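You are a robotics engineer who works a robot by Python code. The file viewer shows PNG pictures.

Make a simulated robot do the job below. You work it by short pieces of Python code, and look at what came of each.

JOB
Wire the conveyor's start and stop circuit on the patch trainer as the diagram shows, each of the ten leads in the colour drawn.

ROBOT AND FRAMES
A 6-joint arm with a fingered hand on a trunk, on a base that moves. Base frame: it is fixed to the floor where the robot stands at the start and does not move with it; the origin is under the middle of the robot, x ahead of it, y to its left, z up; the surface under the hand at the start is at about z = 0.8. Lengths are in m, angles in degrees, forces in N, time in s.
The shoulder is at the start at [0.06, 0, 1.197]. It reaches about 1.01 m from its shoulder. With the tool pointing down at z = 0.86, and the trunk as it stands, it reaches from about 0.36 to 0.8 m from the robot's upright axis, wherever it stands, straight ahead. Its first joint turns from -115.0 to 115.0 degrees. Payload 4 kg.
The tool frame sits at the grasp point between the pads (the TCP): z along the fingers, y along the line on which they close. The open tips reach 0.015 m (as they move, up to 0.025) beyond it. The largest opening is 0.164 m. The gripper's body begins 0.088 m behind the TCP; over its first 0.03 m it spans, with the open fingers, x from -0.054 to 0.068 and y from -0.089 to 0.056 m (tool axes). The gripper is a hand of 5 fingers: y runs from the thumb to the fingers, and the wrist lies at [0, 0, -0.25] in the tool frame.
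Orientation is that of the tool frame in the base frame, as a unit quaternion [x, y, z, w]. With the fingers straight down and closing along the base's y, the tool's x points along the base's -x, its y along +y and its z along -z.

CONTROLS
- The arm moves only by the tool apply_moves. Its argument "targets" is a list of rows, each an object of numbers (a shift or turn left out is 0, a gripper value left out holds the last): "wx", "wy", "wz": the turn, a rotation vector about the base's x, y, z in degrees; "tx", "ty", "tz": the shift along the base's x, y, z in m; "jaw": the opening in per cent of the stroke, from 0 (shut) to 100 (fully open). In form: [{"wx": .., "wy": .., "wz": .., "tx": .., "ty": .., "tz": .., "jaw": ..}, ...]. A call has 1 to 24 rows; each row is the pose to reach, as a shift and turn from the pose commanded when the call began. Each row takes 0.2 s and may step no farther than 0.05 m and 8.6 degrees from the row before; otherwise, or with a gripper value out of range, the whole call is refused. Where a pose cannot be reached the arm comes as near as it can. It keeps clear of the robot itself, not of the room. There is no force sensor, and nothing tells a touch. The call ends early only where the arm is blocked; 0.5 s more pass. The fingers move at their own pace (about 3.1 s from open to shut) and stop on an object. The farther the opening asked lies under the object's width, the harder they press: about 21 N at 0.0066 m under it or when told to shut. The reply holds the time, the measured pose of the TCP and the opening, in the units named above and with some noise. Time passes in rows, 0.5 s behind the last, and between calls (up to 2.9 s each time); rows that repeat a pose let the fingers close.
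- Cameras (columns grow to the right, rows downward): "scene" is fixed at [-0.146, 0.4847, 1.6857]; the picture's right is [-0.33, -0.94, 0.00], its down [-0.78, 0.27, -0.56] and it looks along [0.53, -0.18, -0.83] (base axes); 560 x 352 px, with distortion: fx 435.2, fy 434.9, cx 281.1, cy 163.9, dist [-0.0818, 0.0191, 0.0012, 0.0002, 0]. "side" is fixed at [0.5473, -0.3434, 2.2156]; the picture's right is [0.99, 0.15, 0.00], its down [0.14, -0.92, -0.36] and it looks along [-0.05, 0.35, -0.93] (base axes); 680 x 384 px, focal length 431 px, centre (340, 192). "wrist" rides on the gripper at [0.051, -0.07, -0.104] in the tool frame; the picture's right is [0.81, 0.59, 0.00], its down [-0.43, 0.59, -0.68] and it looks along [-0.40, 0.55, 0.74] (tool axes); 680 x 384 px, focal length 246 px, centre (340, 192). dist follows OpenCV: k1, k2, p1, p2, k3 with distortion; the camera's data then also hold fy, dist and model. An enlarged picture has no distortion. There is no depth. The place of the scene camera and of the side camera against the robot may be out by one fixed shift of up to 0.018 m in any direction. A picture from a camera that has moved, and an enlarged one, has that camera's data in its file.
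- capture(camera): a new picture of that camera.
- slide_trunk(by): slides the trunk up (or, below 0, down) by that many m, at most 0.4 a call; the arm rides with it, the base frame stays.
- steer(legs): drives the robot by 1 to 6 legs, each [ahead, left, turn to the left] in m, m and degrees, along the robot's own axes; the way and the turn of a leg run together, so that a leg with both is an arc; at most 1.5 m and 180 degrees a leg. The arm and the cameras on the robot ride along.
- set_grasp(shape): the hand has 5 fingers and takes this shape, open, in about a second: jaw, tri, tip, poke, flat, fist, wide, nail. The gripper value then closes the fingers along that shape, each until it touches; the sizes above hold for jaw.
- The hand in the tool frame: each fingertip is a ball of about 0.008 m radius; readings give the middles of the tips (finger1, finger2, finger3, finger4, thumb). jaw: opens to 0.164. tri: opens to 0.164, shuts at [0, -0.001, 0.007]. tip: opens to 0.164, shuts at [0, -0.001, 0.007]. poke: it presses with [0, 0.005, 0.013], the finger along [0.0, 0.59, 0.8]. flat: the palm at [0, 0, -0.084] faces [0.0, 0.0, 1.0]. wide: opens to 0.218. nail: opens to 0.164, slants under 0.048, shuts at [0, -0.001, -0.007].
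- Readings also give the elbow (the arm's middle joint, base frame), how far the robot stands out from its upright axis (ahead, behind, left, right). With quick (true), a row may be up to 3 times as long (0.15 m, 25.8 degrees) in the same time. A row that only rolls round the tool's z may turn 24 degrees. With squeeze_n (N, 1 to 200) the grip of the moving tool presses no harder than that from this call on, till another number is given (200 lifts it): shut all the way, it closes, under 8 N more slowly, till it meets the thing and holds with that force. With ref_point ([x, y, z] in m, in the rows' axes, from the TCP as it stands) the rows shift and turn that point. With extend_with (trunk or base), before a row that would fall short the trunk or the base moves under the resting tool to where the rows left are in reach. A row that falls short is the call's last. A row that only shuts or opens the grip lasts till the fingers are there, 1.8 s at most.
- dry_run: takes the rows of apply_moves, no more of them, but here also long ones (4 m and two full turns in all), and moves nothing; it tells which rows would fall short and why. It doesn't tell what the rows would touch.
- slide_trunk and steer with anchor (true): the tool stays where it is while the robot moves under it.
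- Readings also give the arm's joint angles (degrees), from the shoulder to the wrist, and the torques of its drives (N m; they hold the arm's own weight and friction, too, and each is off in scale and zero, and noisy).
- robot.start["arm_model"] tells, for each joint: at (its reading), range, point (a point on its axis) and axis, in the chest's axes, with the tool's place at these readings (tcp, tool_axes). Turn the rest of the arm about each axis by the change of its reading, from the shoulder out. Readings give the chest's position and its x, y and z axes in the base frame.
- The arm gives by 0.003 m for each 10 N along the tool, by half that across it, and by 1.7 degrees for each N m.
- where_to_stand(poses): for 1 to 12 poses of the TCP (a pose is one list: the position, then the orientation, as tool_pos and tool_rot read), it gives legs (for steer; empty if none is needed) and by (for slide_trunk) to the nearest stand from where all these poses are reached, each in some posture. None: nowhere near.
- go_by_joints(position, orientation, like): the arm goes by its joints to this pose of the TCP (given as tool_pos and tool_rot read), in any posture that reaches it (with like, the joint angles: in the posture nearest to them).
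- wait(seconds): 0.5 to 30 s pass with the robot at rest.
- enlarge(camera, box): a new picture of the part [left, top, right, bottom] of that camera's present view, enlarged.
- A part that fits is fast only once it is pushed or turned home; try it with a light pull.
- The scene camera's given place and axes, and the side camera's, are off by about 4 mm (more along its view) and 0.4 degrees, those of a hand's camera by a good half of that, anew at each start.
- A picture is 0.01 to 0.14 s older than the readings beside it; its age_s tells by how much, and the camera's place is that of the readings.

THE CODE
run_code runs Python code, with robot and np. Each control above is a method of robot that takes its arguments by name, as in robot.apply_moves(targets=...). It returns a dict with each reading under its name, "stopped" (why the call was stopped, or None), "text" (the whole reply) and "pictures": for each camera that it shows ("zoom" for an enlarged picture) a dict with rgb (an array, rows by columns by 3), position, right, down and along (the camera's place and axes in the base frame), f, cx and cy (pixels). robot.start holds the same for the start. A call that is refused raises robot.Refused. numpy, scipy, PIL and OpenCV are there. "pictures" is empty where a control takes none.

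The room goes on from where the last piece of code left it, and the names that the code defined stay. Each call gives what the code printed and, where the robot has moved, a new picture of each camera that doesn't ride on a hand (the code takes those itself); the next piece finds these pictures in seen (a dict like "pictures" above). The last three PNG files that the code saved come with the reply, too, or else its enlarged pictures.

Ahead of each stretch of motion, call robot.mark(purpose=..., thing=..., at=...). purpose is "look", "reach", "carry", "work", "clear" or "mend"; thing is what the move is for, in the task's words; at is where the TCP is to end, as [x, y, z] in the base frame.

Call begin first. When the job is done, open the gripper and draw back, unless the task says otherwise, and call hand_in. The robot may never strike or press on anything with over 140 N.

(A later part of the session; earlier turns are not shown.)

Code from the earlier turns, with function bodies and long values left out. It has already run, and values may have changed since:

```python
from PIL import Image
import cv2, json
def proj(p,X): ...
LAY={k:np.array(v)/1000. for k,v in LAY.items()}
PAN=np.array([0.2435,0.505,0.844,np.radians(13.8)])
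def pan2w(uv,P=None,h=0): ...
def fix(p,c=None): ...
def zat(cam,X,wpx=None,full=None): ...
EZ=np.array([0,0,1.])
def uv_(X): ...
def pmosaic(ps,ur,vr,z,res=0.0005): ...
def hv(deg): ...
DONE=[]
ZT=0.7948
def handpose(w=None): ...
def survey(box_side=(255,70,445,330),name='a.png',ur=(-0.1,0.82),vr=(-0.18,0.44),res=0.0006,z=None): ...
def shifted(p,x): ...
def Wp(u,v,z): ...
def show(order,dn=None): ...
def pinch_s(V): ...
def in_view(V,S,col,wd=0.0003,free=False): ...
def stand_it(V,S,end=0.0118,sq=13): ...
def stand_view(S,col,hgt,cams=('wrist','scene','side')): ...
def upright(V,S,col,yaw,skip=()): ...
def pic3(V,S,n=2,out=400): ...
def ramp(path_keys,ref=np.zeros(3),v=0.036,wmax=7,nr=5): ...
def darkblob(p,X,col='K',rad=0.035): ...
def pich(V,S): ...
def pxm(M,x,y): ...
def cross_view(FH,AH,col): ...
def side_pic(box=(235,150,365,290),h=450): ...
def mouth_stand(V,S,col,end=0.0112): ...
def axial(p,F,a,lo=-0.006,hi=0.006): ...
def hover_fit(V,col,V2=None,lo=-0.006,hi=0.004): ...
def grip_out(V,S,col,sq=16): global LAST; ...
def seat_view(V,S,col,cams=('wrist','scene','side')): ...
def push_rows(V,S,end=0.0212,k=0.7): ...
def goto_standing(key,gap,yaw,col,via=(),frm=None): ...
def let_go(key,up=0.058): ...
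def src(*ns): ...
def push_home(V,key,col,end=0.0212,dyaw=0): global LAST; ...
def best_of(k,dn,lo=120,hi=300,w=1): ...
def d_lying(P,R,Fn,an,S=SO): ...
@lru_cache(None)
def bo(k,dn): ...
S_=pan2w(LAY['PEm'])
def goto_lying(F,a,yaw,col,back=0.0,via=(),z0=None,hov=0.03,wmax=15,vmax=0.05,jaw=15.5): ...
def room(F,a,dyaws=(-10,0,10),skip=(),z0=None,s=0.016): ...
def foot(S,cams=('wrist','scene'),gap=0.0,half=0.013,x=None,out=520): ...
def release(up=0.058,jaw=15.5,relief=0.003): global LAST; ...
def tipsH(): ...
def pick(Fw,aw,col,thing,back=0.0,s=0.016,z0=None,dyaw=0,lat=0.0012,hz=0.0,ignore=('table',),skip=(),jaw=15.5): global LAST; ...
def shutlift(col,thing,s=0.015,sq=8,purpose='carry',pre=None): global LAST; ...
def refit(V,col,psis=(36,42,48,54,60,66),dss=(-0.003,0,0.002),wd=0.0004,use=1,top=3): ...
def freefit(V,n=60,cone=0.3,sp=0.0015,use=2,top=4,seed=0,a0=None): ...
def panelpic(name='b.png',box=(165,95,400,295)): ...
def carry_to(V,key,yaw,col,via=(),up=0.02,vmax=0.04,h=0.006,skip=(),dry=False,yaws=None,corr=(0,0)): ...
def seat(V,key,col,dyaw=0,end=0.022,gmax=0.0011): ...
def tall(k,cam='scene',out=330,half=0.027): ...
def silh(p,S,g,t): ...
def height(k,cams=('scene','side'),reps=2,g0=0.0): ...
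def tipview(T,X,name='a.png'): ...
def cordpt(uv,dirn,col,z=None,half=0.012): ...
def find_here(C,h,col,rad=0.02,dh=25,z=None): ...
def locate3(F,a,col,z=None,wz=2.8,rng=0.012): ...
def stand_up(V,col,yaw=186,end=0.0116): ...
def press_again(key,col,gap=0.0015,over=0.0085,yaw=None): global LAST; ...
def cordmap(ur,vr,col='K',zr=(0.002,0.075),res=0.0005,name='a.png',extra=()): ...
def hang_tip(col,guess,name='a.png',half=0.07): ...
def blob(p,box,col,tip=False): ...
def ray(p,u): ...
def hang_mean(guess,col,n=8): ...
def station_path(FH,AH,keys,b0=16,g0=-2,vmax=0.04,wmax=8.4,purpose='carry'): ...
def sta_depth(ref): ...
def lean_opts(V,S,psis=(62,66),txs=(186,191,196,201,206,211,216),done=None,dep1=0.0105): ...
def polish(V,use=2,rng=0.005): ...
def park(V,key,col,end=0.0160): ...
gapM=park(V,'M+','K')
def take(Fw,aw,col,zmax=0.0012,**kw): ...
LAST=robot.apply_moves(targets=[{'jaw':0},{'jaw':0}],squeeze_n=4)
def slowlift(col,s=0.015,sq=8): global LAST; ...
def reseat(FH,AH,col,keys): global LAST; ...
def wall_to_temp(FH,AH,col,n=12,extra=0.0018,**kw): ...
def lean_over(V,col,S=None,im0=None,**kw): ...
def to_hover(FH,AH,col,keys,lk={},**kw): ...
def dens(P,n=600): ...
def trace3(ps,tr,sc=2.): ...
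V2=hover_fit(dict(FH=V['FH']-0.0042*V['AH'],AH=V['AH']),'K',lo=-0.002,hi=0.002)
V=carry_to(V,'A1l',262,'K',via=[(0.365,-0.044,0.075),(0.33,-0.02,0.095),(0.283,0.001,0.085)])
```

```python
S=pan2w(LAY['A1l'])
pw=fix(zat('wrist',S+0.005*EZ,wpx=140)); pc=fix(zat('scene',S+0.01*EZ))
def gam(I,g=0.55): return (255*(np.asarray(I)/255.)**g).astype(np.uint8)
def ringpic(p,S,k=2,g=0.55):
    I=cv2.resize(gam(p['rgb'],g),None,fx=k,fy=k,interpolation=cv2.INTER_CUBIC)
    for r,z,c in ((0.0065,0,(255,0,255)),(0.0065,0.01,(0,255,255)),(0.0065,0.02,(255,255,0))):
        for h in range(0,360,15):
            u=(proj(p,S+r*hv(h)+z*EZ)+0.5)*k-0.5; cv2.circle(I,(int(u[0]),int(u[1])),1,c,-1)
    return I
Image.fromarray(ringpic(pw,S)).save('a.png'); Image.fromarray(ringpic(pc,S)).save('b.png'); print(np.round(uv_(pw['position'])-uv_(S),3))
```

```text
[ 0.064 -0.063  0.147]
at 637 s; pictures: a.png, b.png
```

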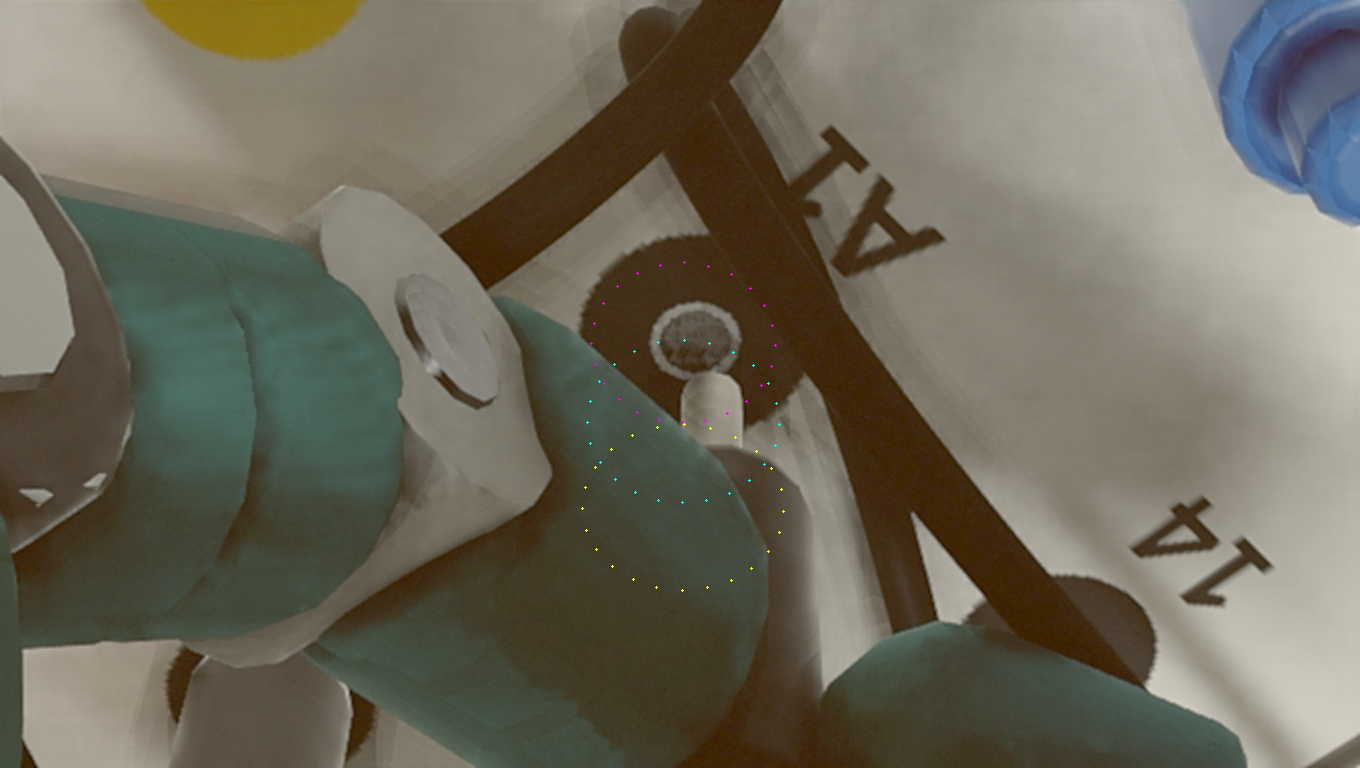

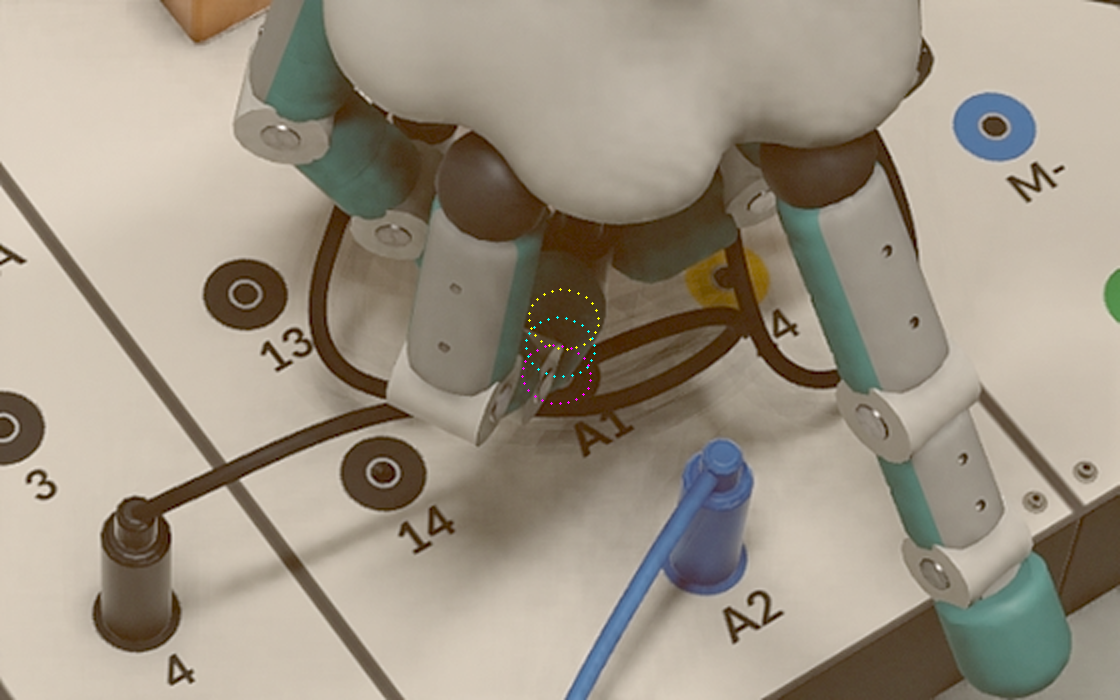

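```python
V=seat(V,'A1l','K',end=0.0245)
panelpic('c.png',(255,130,385,230))
```

```text
t 639.3 width 0.0072 
wrist tied to ['24', '3'] shift [ 1.1 -0.2 -0.4] [ 0.01 -0.01 -0.08] rms 0.1
front [ 0.3  0.7 17.7] axis [ 0.01  -0.007  1.   ] psi 89 (10, 13) ['T s=25.3 d=11.6', 'f2 s=24.7 d=10.4', 'f3 s=24.7 d=11.8'] off chord -3.6 | tip [0.2709 0.0002] -17.6 over panel tilt 0.3
gap under the body -1.4 mm, hand over panel 16.2
[0.96, -10.02, -0.7, -0.18, -0.09, -0.12, -0.04]
arm gave 5.5 mm
t 641.1 width 0.025
at 641 s; pictures: scene, side, a.png, b.png, c.png
```

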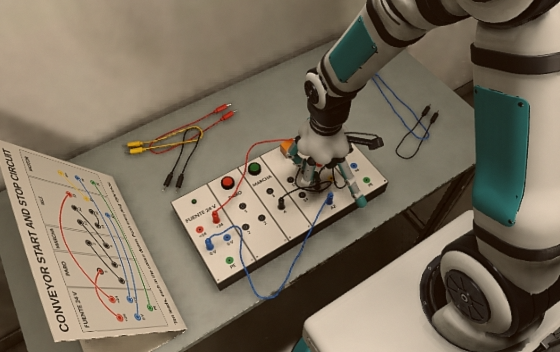

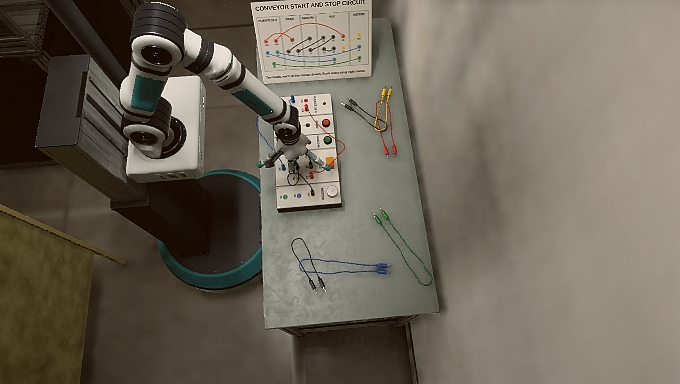

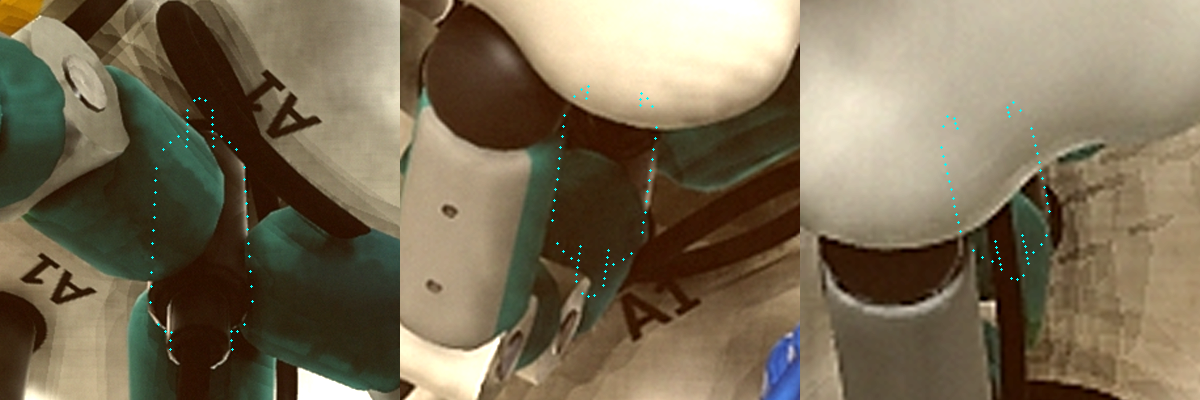

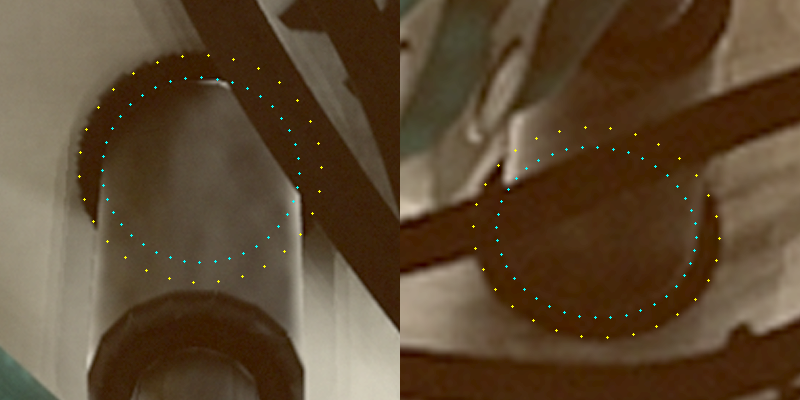

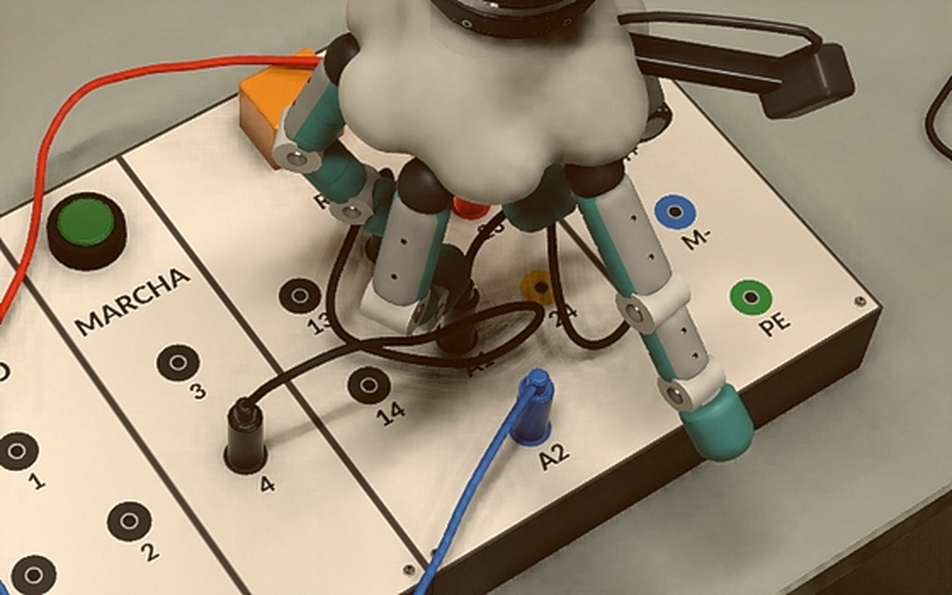

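```python
Image.fromarray(gam(robot.capture(camera='wrist')['pictures']['wrist']['rgb'],0.7)).resize((1360,768),Image.LANCZOS).save('a.png')
p=zat('side',Wp(0.32,0,PAN[2]+0.03)); Image.fromarray(gam(p['rgb'],0.7)).resize((1360,768),Image.LANCZOS).save('b.png')
dn=[k for k in DONE if k!='M+']; show(['M+'],dn); show(['14'],dn); print(np.round(uv_(handpose()[0]),4))
```

```text
M+ 6-6(2@6) 30-30(5@30) 54-57(5@54) 105-111(7@108) 150-150(2@150) 174-174(5@174) 198-210(5@198) 249-273(15@261) 321-327(7@324)
14 24-27(2@24) 153-159(4@159) 192-204(10@198) 336-348(10@342)
[ 0.2697 -0.0006  0.9151]
at 641 s; pictures: a.png, b.png
```

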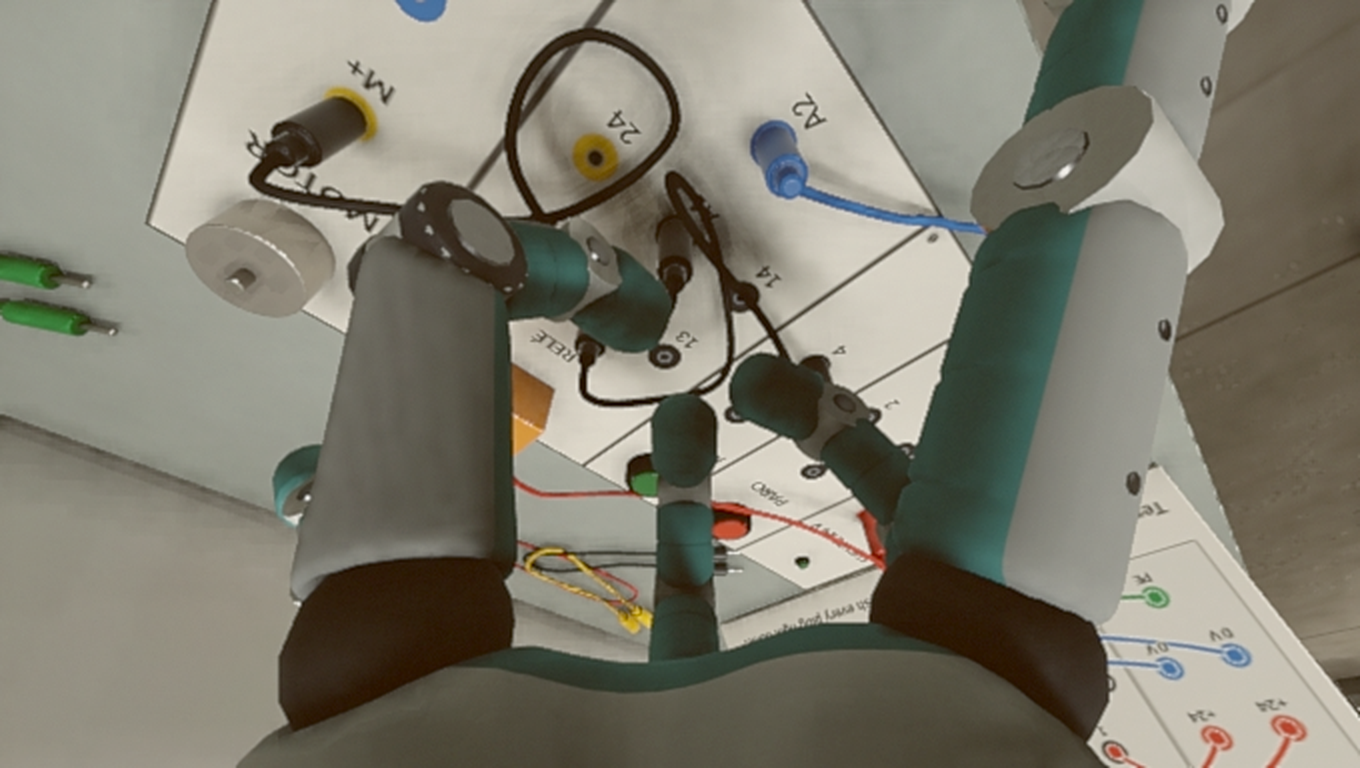

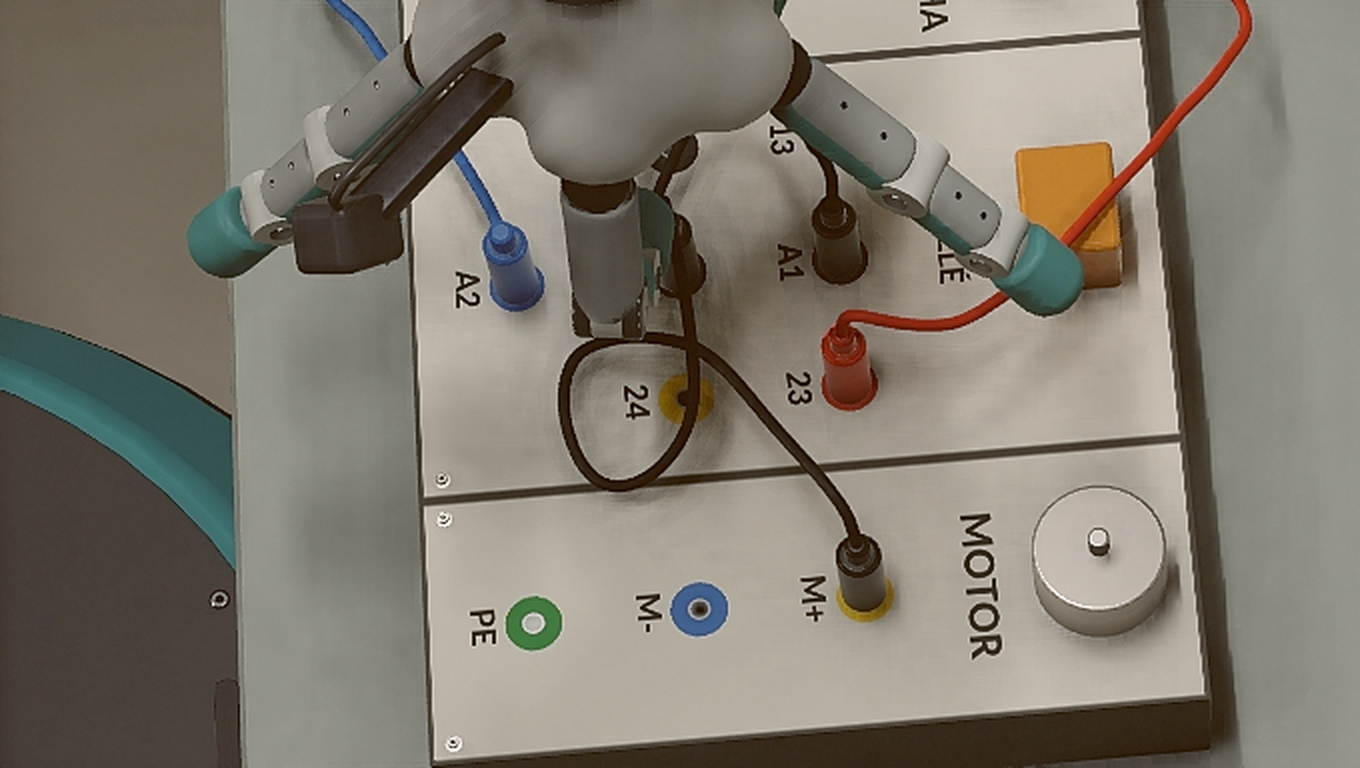

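```python
V=goto_standing('M+',gapM,261,'K',via=[(0.277,0.002,0.092,262),(0.32,0.022,0.103,262),(0.367,0.043,0.088,261)])
Image.fromarray(gam(robot.capture(camera='wrist')['pictures']['wrist']['rgb'],0.7)).resize((1020,576),Image.LANCZOS).save('b.png')
print('A1l',height('A1l'))
```

```text
rows 8 joint margin 14 chest 0.141 step 5 min q5 25 end [ 16.  35. 120.   0.  25. -98.] {'motor': 23, 'panel': 18, '23': 17}
t 643.1 err mm [-0.3 -0.8 -4.3] deg 0.71 width 0.0249 q [16.6, 34.9, 0.0, 119.8, -0.7, 25.5, -97.6]
wrist tied to ['M-', 'PEm', '24', 'PEf'] shift [ 1.5  1.2 -1.2] [ 0.03  0.01 -0.07] rms 0.1
front [-0.5  1.4 16.1] axis [ 0.008 -0.003  1.   ] psi 90 (22, 24) ['T s=22.6 d=21.9', 'f2 s=22.7 d=19.9', 'f3 s=22.6 d=19.7'] off chord -6.0 | tip [0.3761 0.0472] -14.8 over panel tilt 0.9
A1l (np.float64(-0.5356491739851925), array([0.7248, 0.0215]), [[16, 7, 8, 7], [0, 1, 0, 0]], 0.1624958534446983)
at 643 s; pictures: scene, side, a.png, b.png
```

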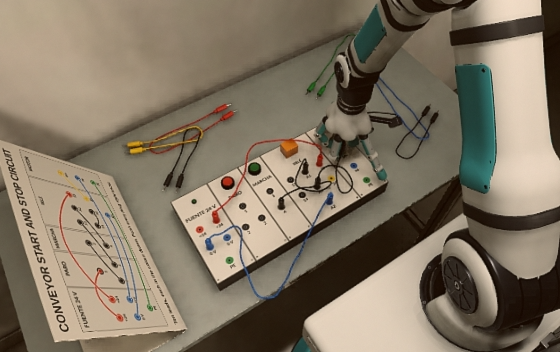

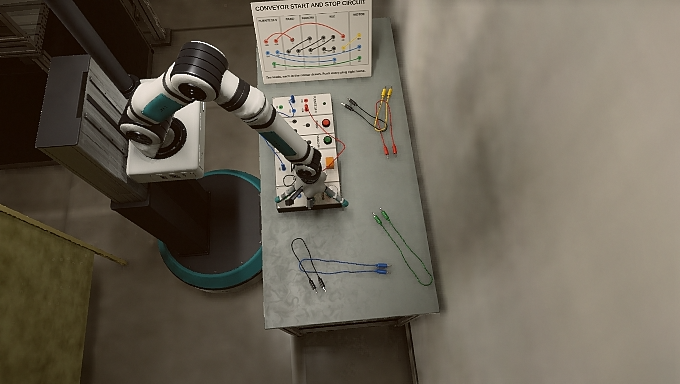

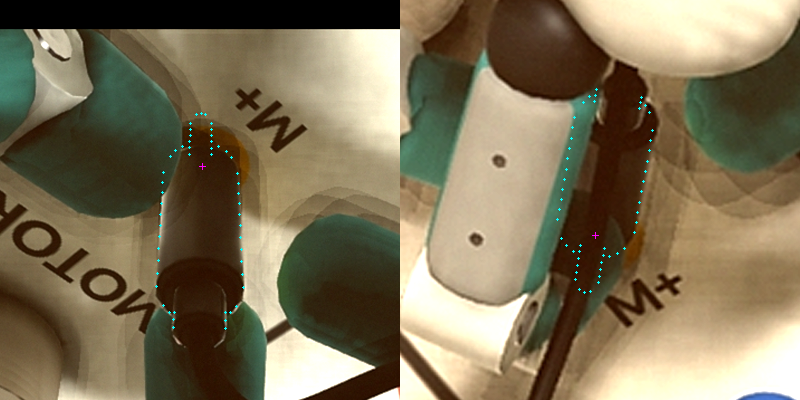

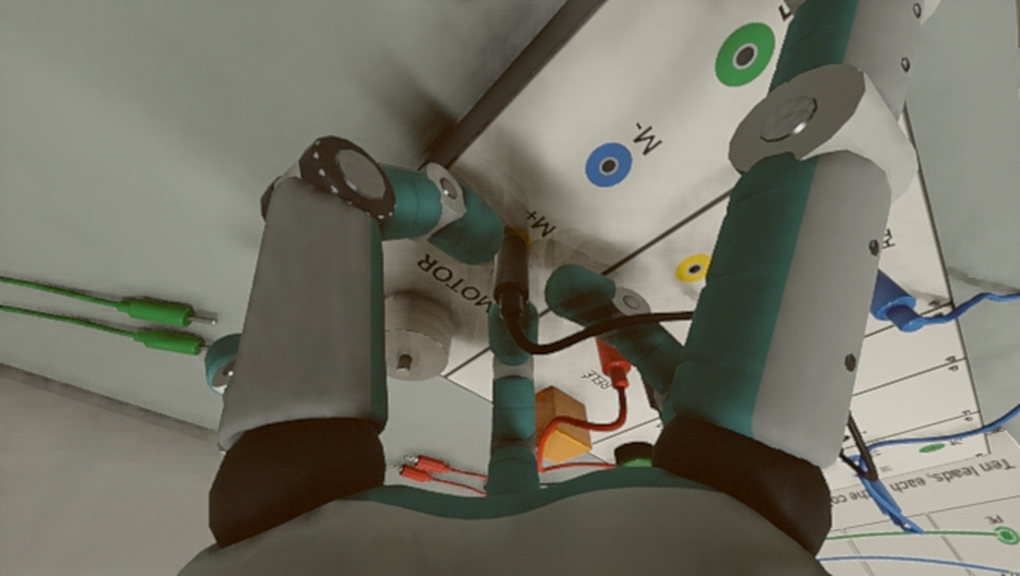

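```python
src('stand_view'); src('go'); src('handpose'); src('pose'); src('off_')
V=stand_view(pan2w(LAY['M+']),'K',gapM); print(np.round(uv_(V['ph']),4), V['ph'][2]-PAN[2])
```

```text
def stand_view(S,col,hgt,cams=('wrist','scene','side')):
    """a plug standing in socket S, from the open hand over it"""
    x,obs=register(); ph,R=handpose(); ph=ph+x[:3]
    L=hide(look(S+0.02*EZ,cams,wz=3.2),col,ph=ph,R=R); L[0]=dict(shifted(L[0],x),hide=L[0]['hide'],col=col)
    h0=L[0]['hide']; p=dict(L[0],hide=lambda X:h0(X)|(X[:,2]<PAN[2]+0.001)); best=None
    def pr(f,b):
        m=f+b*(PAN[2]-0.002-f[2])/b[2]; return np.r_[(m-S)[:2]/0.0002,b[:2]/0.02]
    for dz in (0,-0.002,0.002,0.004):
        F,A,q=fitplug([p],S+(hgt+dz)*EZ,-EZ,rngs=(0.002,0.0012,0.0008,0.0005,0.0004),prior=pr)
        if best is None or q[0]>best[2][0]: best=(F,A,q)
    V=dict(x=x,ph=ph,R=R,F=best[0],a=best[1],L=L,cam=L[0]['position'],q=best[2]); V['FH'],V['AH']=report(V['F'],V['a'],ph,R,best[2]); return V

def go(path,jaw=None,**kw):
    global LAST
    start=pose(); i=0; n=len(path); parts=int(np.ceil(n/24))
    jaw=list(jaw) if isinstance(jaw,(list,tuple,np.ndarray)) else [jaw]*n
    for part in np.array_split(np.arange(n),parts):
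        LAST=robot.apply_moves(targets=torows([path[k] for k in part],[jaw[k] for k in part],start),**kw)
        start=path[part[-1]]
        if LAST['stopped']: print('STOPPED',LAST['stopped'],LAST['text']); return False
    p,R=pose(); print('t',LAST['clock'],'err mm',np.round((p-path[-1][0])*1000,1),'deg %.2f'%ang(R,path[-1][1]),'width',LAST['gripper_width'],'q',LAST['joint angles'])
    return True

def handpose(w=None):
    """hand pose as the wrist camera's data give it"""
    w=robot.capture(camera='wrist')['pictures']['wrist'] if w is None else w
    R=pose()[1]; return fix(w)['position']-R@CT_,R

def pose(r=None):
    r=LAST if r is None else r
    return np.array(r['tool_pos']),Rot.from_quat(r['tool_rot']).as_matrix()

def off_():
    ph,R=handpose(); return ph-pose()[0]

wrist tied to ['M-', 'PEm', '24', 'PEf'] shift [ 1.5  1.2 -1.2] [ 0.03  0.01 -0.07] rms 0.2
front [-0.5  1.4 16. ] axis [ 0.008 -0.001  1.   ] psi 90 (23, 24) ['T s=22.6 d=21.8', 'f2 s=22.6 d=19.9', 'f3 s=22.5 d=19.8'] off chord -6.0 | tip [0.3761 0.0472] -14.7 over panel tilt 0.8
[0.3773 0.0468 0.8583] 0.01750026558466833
at 643 s; pictures: 2765_zoom.png, 2766_zoom.png, 2767_zoom.png
```

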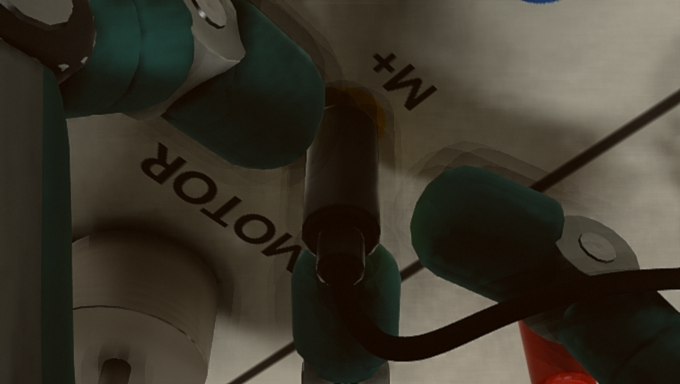

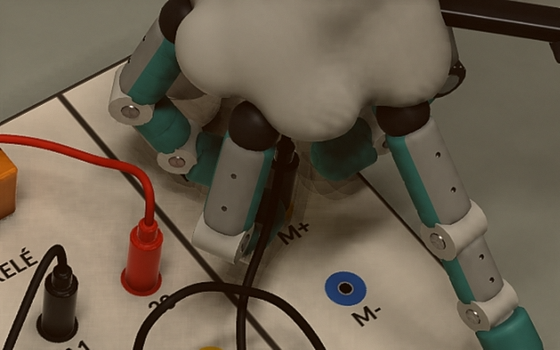

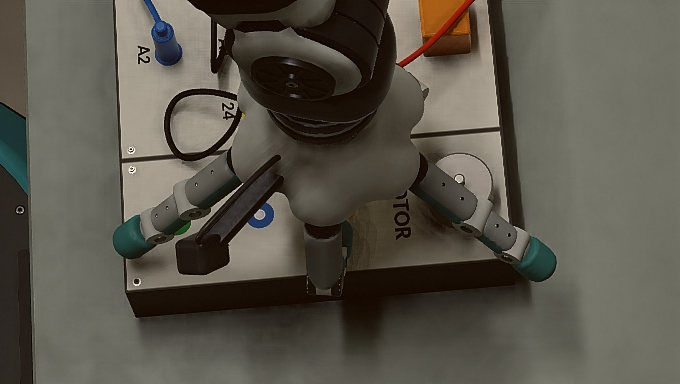

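```python
DONE.remove('M+'); SM=pan2w(LAY['M+'])
V=grip_out(V,SM,'K'); Image.fromarray(pic3(V,SM)).save('a.png')
via14=[(0.372,0.035,0.085),(0.335,-0.035,0.145),(0.275,-0.085,0.16),(0.232,-0.06,0.125),(0.229,-0.012,0.085)]
c=carry_to(V,'14',198,'K',via=via14,dry=True); print(np.round(c['Qs']).astype(int))
```

```text
centre [0.6 1.5 3.2]
shut 644.8 0.0051
t 646.1 width 0.0043 
wrist tied to ['M-', 'PEm', 'M+', '24', 'PEf'] shift [ 0.4  0.4 -0.9] [-0.    0.02 -0.03] rms 0.2
front [ 0.8  0.9 20.8] axis [0.003 0.004 1.   ] psi 90 ((23, 23), 'axial 0.2 4.4') ['T s=27.2 d=12.1', 'f2 s=27.4 d=11.3', 'f3 s=27.5 d=11.8'] off chord -4.6 | tip [0.3749 0.0476] 8.8 over panel tilt 0.5
rows 13 joint margin 1 chest 0.076 step 13 min q5 22 end [ -3.  26. 132.   0.  22. -15.] {'panel': 30, '4': 24, 'A1u': 20, 'A2': 20, 'A1l': 23}
[[ 16  29 121   0  30 -95]
 [ 16  24 124   0  32 -90]
 [ 16  17 129   0  34 -83]
 [ 15  11 134   0  35 -76]
 [ 13   5 139   0  36 -68]
 [  9  -1 144   0  37 -59]
 [  3  -3 146   0  37 -46]
 [ -2   3 144   0  33 -35]
 [ -4  10 141   0  29 -27]
 [ -4  17 136   0  27 -21]
 [ -3  22 133   0  25 -16]
 [ -3  25 132   0  22 -15]
 [ -3  26 132   0  22 -15]]
at 646 s; pictures: scene, side, a.png
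```

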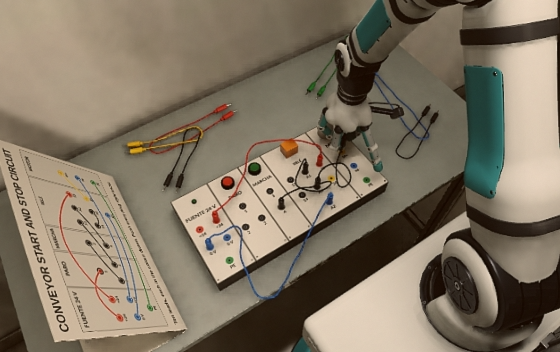

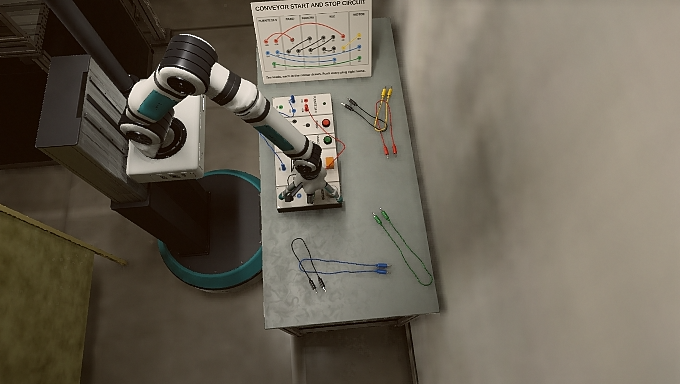

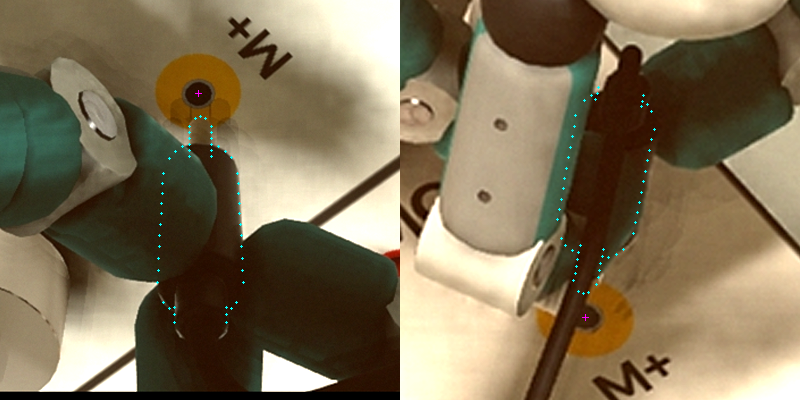

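```python
X0=Wp(0.25,0.005,PAN[2]+0.03)
ps_=[fix(zat('scene',X0)),fix(zat('side',X0))]
for p,n in zip(ps_,'ab'):
    I=gam(p['rgb'],0.8); Image.fromarray(I).resize((I.shape[1]*2,I.shape[0]*2),Image.LANCZOS).save(n+'.png')
```

```text
at 646 s; pictures: a.png, b.png
```

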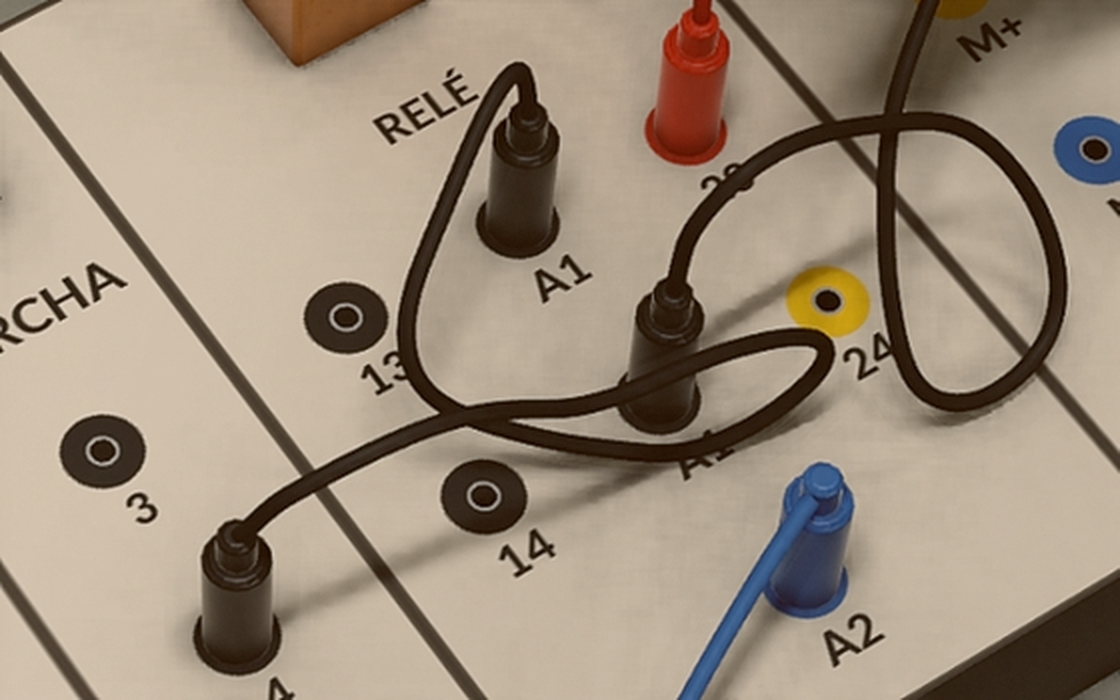

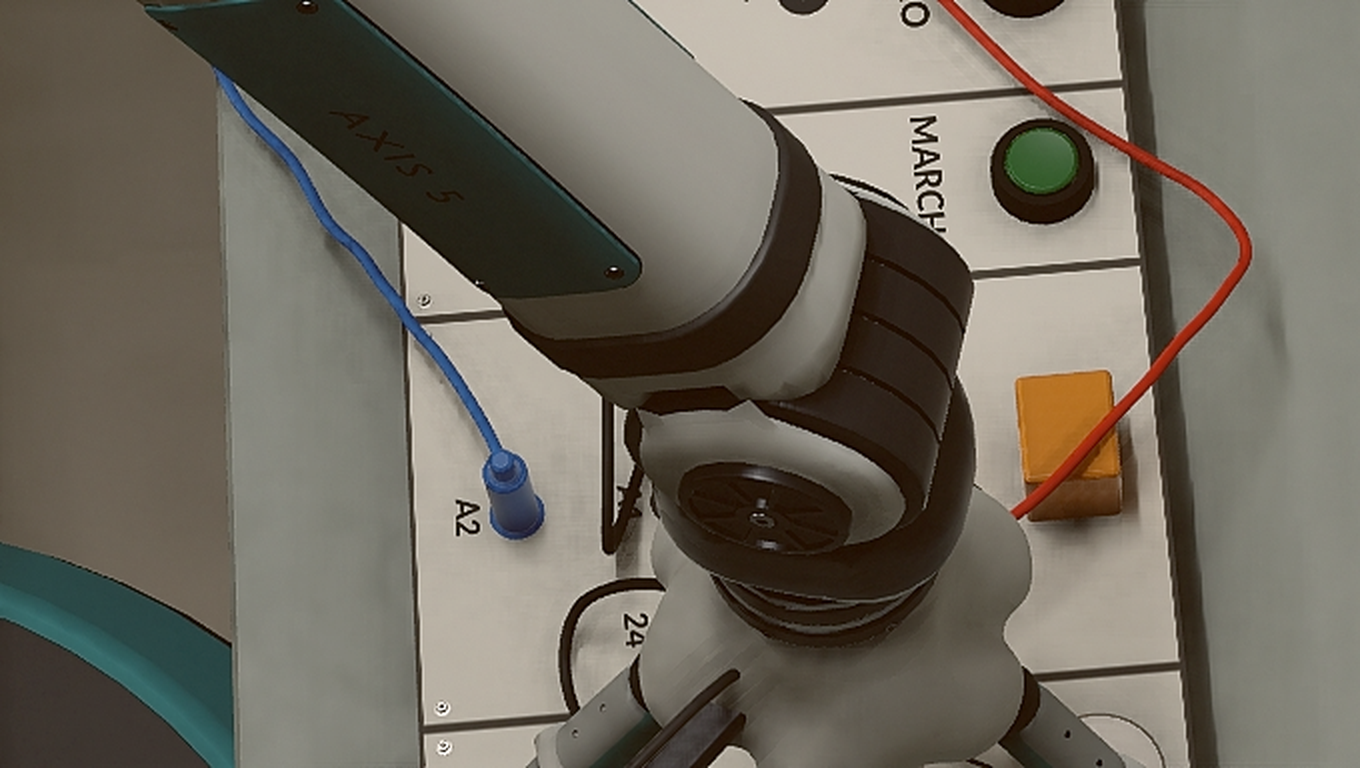

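```python
via14=[(0.372,0.035,0.085),(0.335,-0.03,0.15),(0.28,-0.078,0.175),(0.236,-0.055,0.15),(0.2305,-0.012,0.115),(0.2306,0.001,0.088)]
c=carry_to(V,'14',198,'K',via=via14,dry=True)
if c['jm']>1.2:
    V=carry_to(V,'14',198,'K',via=via14)
    panelpic('b.png',(255,130,385,230))
    S=pan2w(LAY['14']); pw=fix(zat('wrist',S+0.005*EZ,wpx=200)); Image.fromarray(ringpic(shifted(pw,V['x']),S)).save('c.png')
```

```text
rows 13 joint margin 3 chest 0.086 step 14 min q5 22 end [ -3.  26. 132.   0.  22. -15.] {'panel': 30, '4': 24, 'A1u': 20, 'A2': 20, 'A1l': 23}
rows 13 joint margin 3 chest 0.086 step 14 min q5 22 end [ -3.  26. 132.   0.  22. -15.] {'panel': 30, '4': 24, 'A1u': 20, 'A2': 20, 'A1l': 23}
t 649.1 err mm [-1.9 -0.8 -1.1] deg 0.49 width 0.0043 q [-3.0, 25.1, 0.0, 132.7, -1.0, 22.4, -14.2]
wrist tied to ['14', '3', 'PEm', 'M-'] shift [-0.2 -0.2 -0.8] [-0.    0.01 -0.09] rms 0.3
front [ 0.7  1.6 21.5] axis [-0.003  0.013  1.   ] psi 89 ((18, 18), 'axial 0.2 3.6') ['T s=28.0 d=12.6', 'f2 s=28.1 d=10.8', 'f3 s=28.3 d=11.3'] off chord -5.1 | tip [ 0.2318 -0.0016] 5.0 over panel tilt 0.6
tip off the hole [ 1.2 -1.6  5. ]
at 649 s; pictures: scene, side, a.png, b.png, c.png
```

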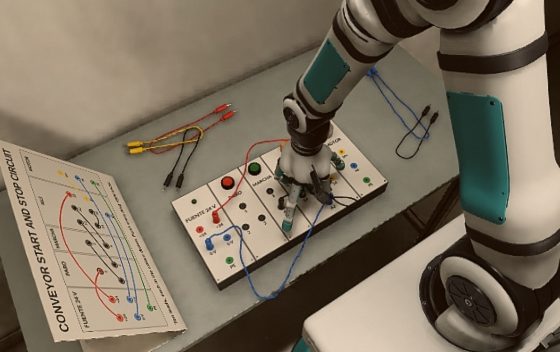

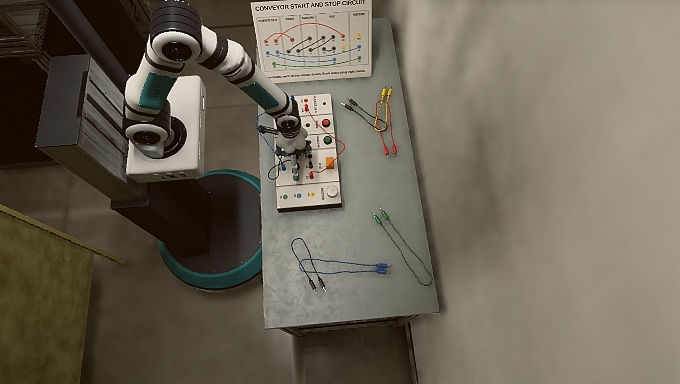

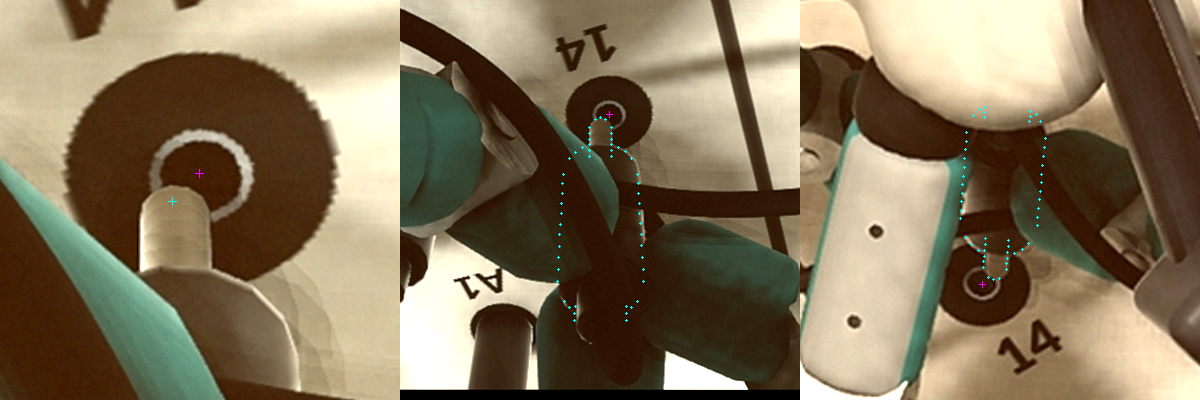

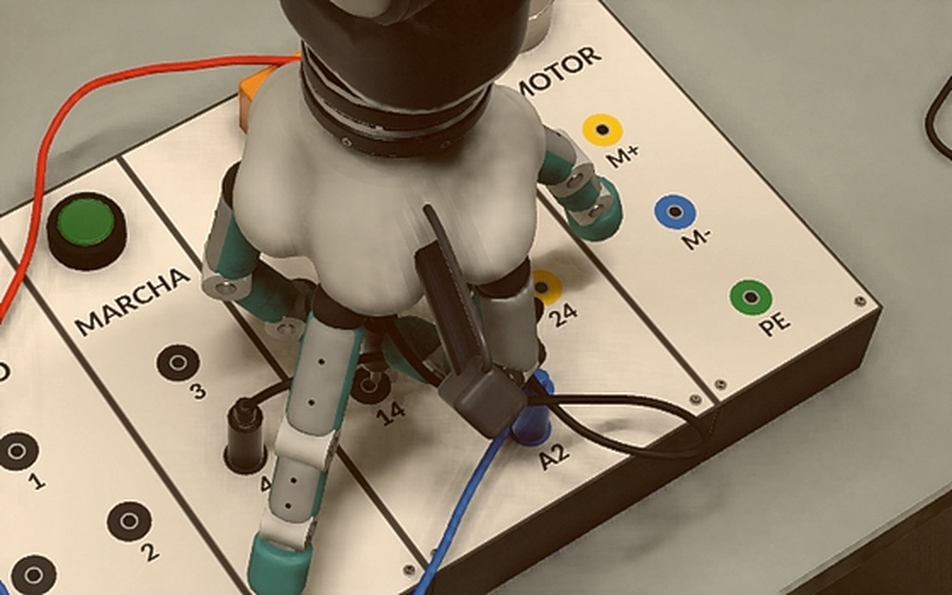

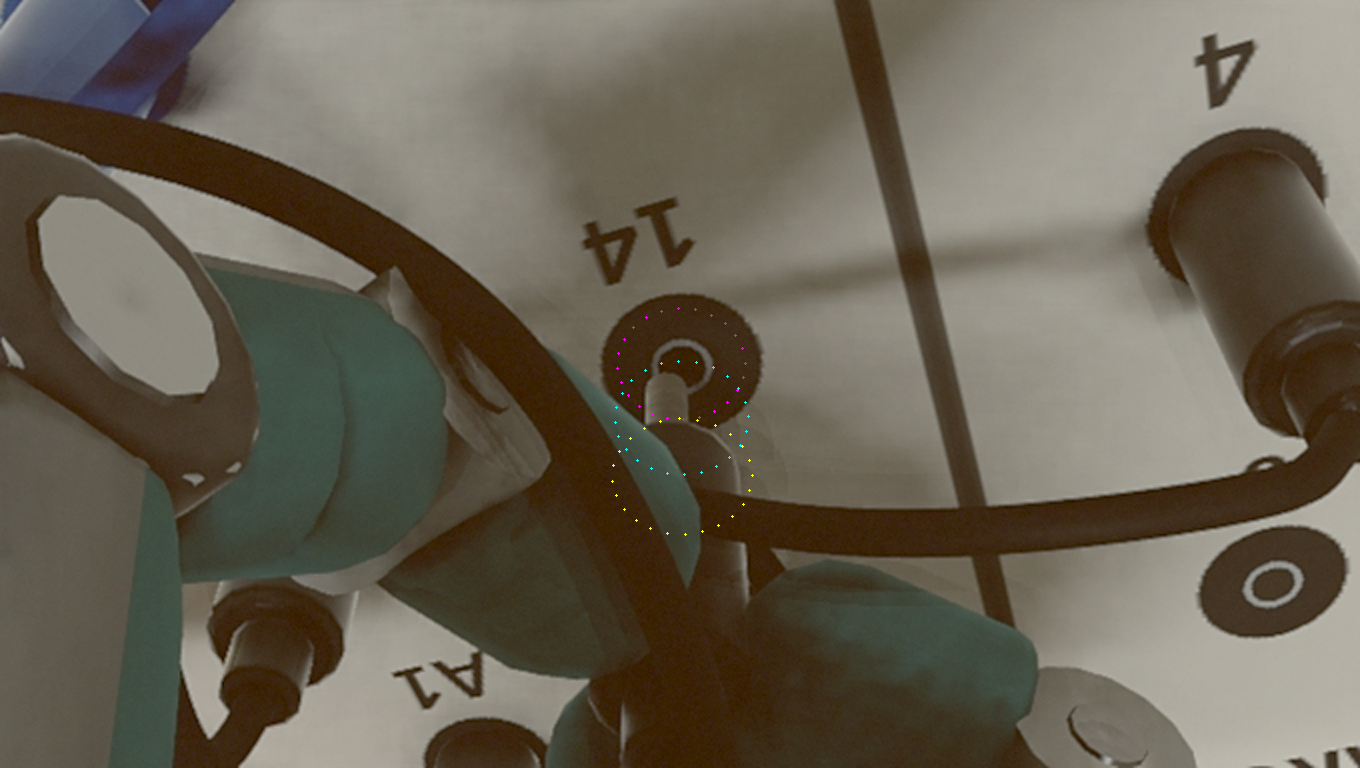

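```python
V=seat(V,'14','K',end=0.0245)
panelpic('c.png',(255,130,385,230))
Image.fromarray(gam(robot.capture(camera='wrist')['pictures']['wrist']['rgb'],0.7)).resize((1020,576),Image.LANCZOS).save('a.png')
```

```text
t 651.4 width 0.0055 
wrist tied to ['3', 'PEm', 'M-'] shift [-0.  -0.4 -0.5] [ 0.02  0.03 -0.03] rms 0.3
front [ 1.6  0.3 18.3] axis [-0.009 -0.012  1.   ] psi 89 (8, 8) ['T s=24.5 d=12.1', 'f2 s=24.9 d=11.0', 'f3 s=25.3 d=12.4'] off chord -5.9 | tip [ 0.2309 -0.0001] -16.9 over panel tilt 1.3
gap under the body -0.7 mm, hand over panel 17.6
[-1.29, -9.54, -1.09, -0.72, 0.1, -0.42, 0.03]
arm gave 4.4 mm
t 653.3 width 0.0253
at 654 s; pictures: scene, side, b.png, c.png, a.png
```

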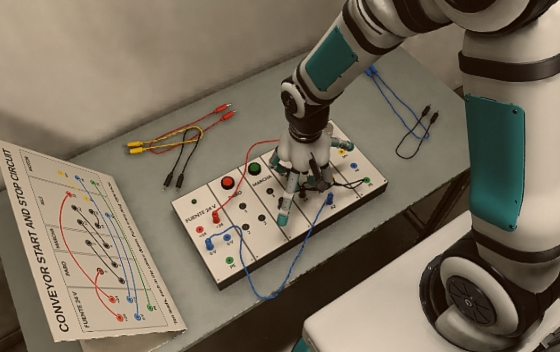

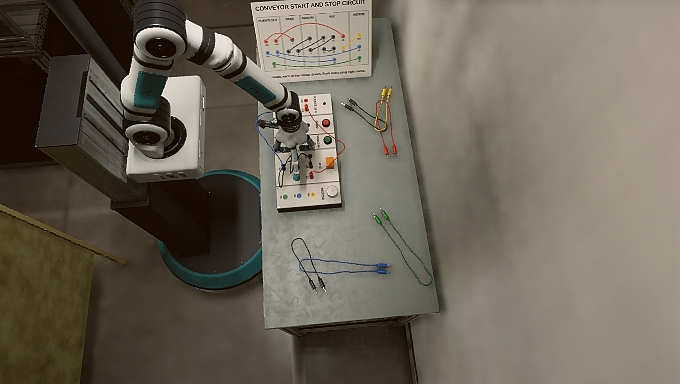

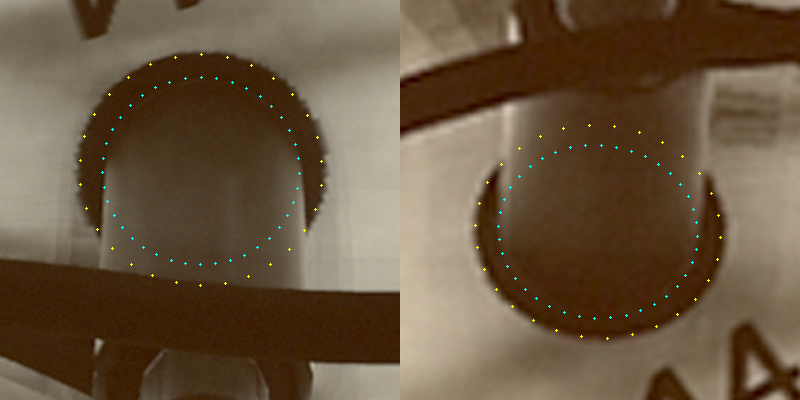

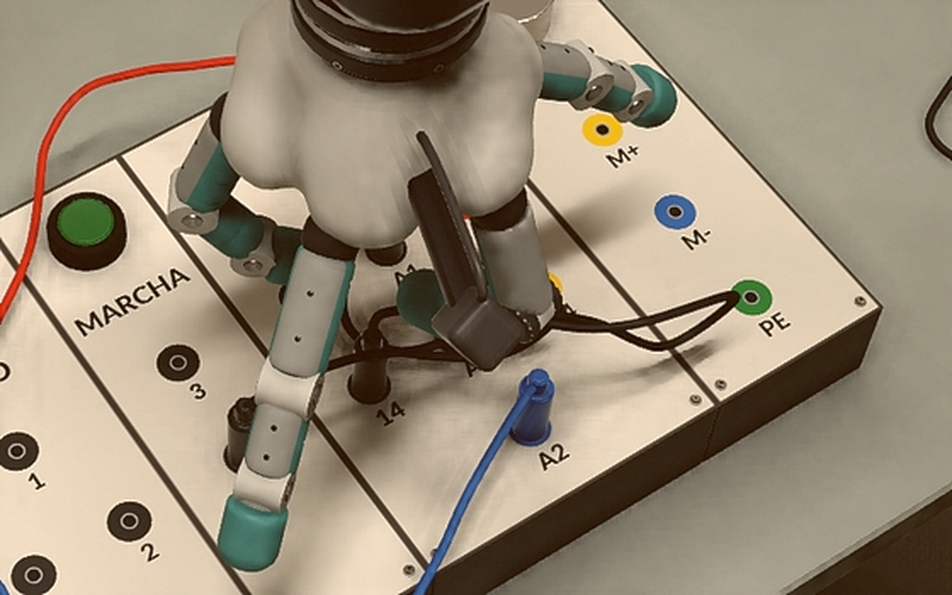

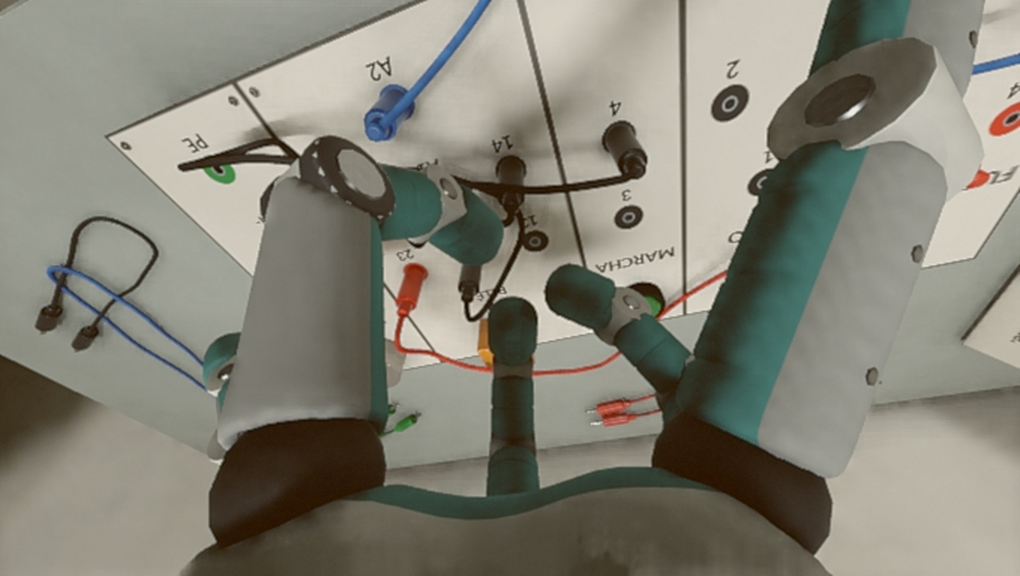

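```python
print('14',height('14'),'\n+24r',height('+24r'),'\n0Vl',height('0Vl'))
ts=survey()
Image.fromarray(pmosaic(ts,(-0.08,0.27),(0.16,0.42),ZT+0.004,0.00028)).save('b.png')
Image.fromarray(pmosaic(ts,(0.42,0.76),(-0.1,0.33),ZT+0.004,0.0004)).save('c.png')
```

```text
14 (np.float64(0.028478141699730012), array([-0.707 , -0.7245]), [[17, 4, 4, 7], [6, 5, 3, 0]], 0.16490633592345577) 
+24r (np.float64(-0.6104766731762045), array([0.7214, 0.7237]), [[17, 9, 7, 9], [15, 10, 8, 11]], 0.11253496541549504) 
0Vl (np.float64(-0.7051854226214209), array([-0.2012,  0.0844]), [[17, 10, 7, 10], [2, 1, 0, 2]], 0.13420003221138951)
at 654 s; pictures: a.png, b.png, c.png
```

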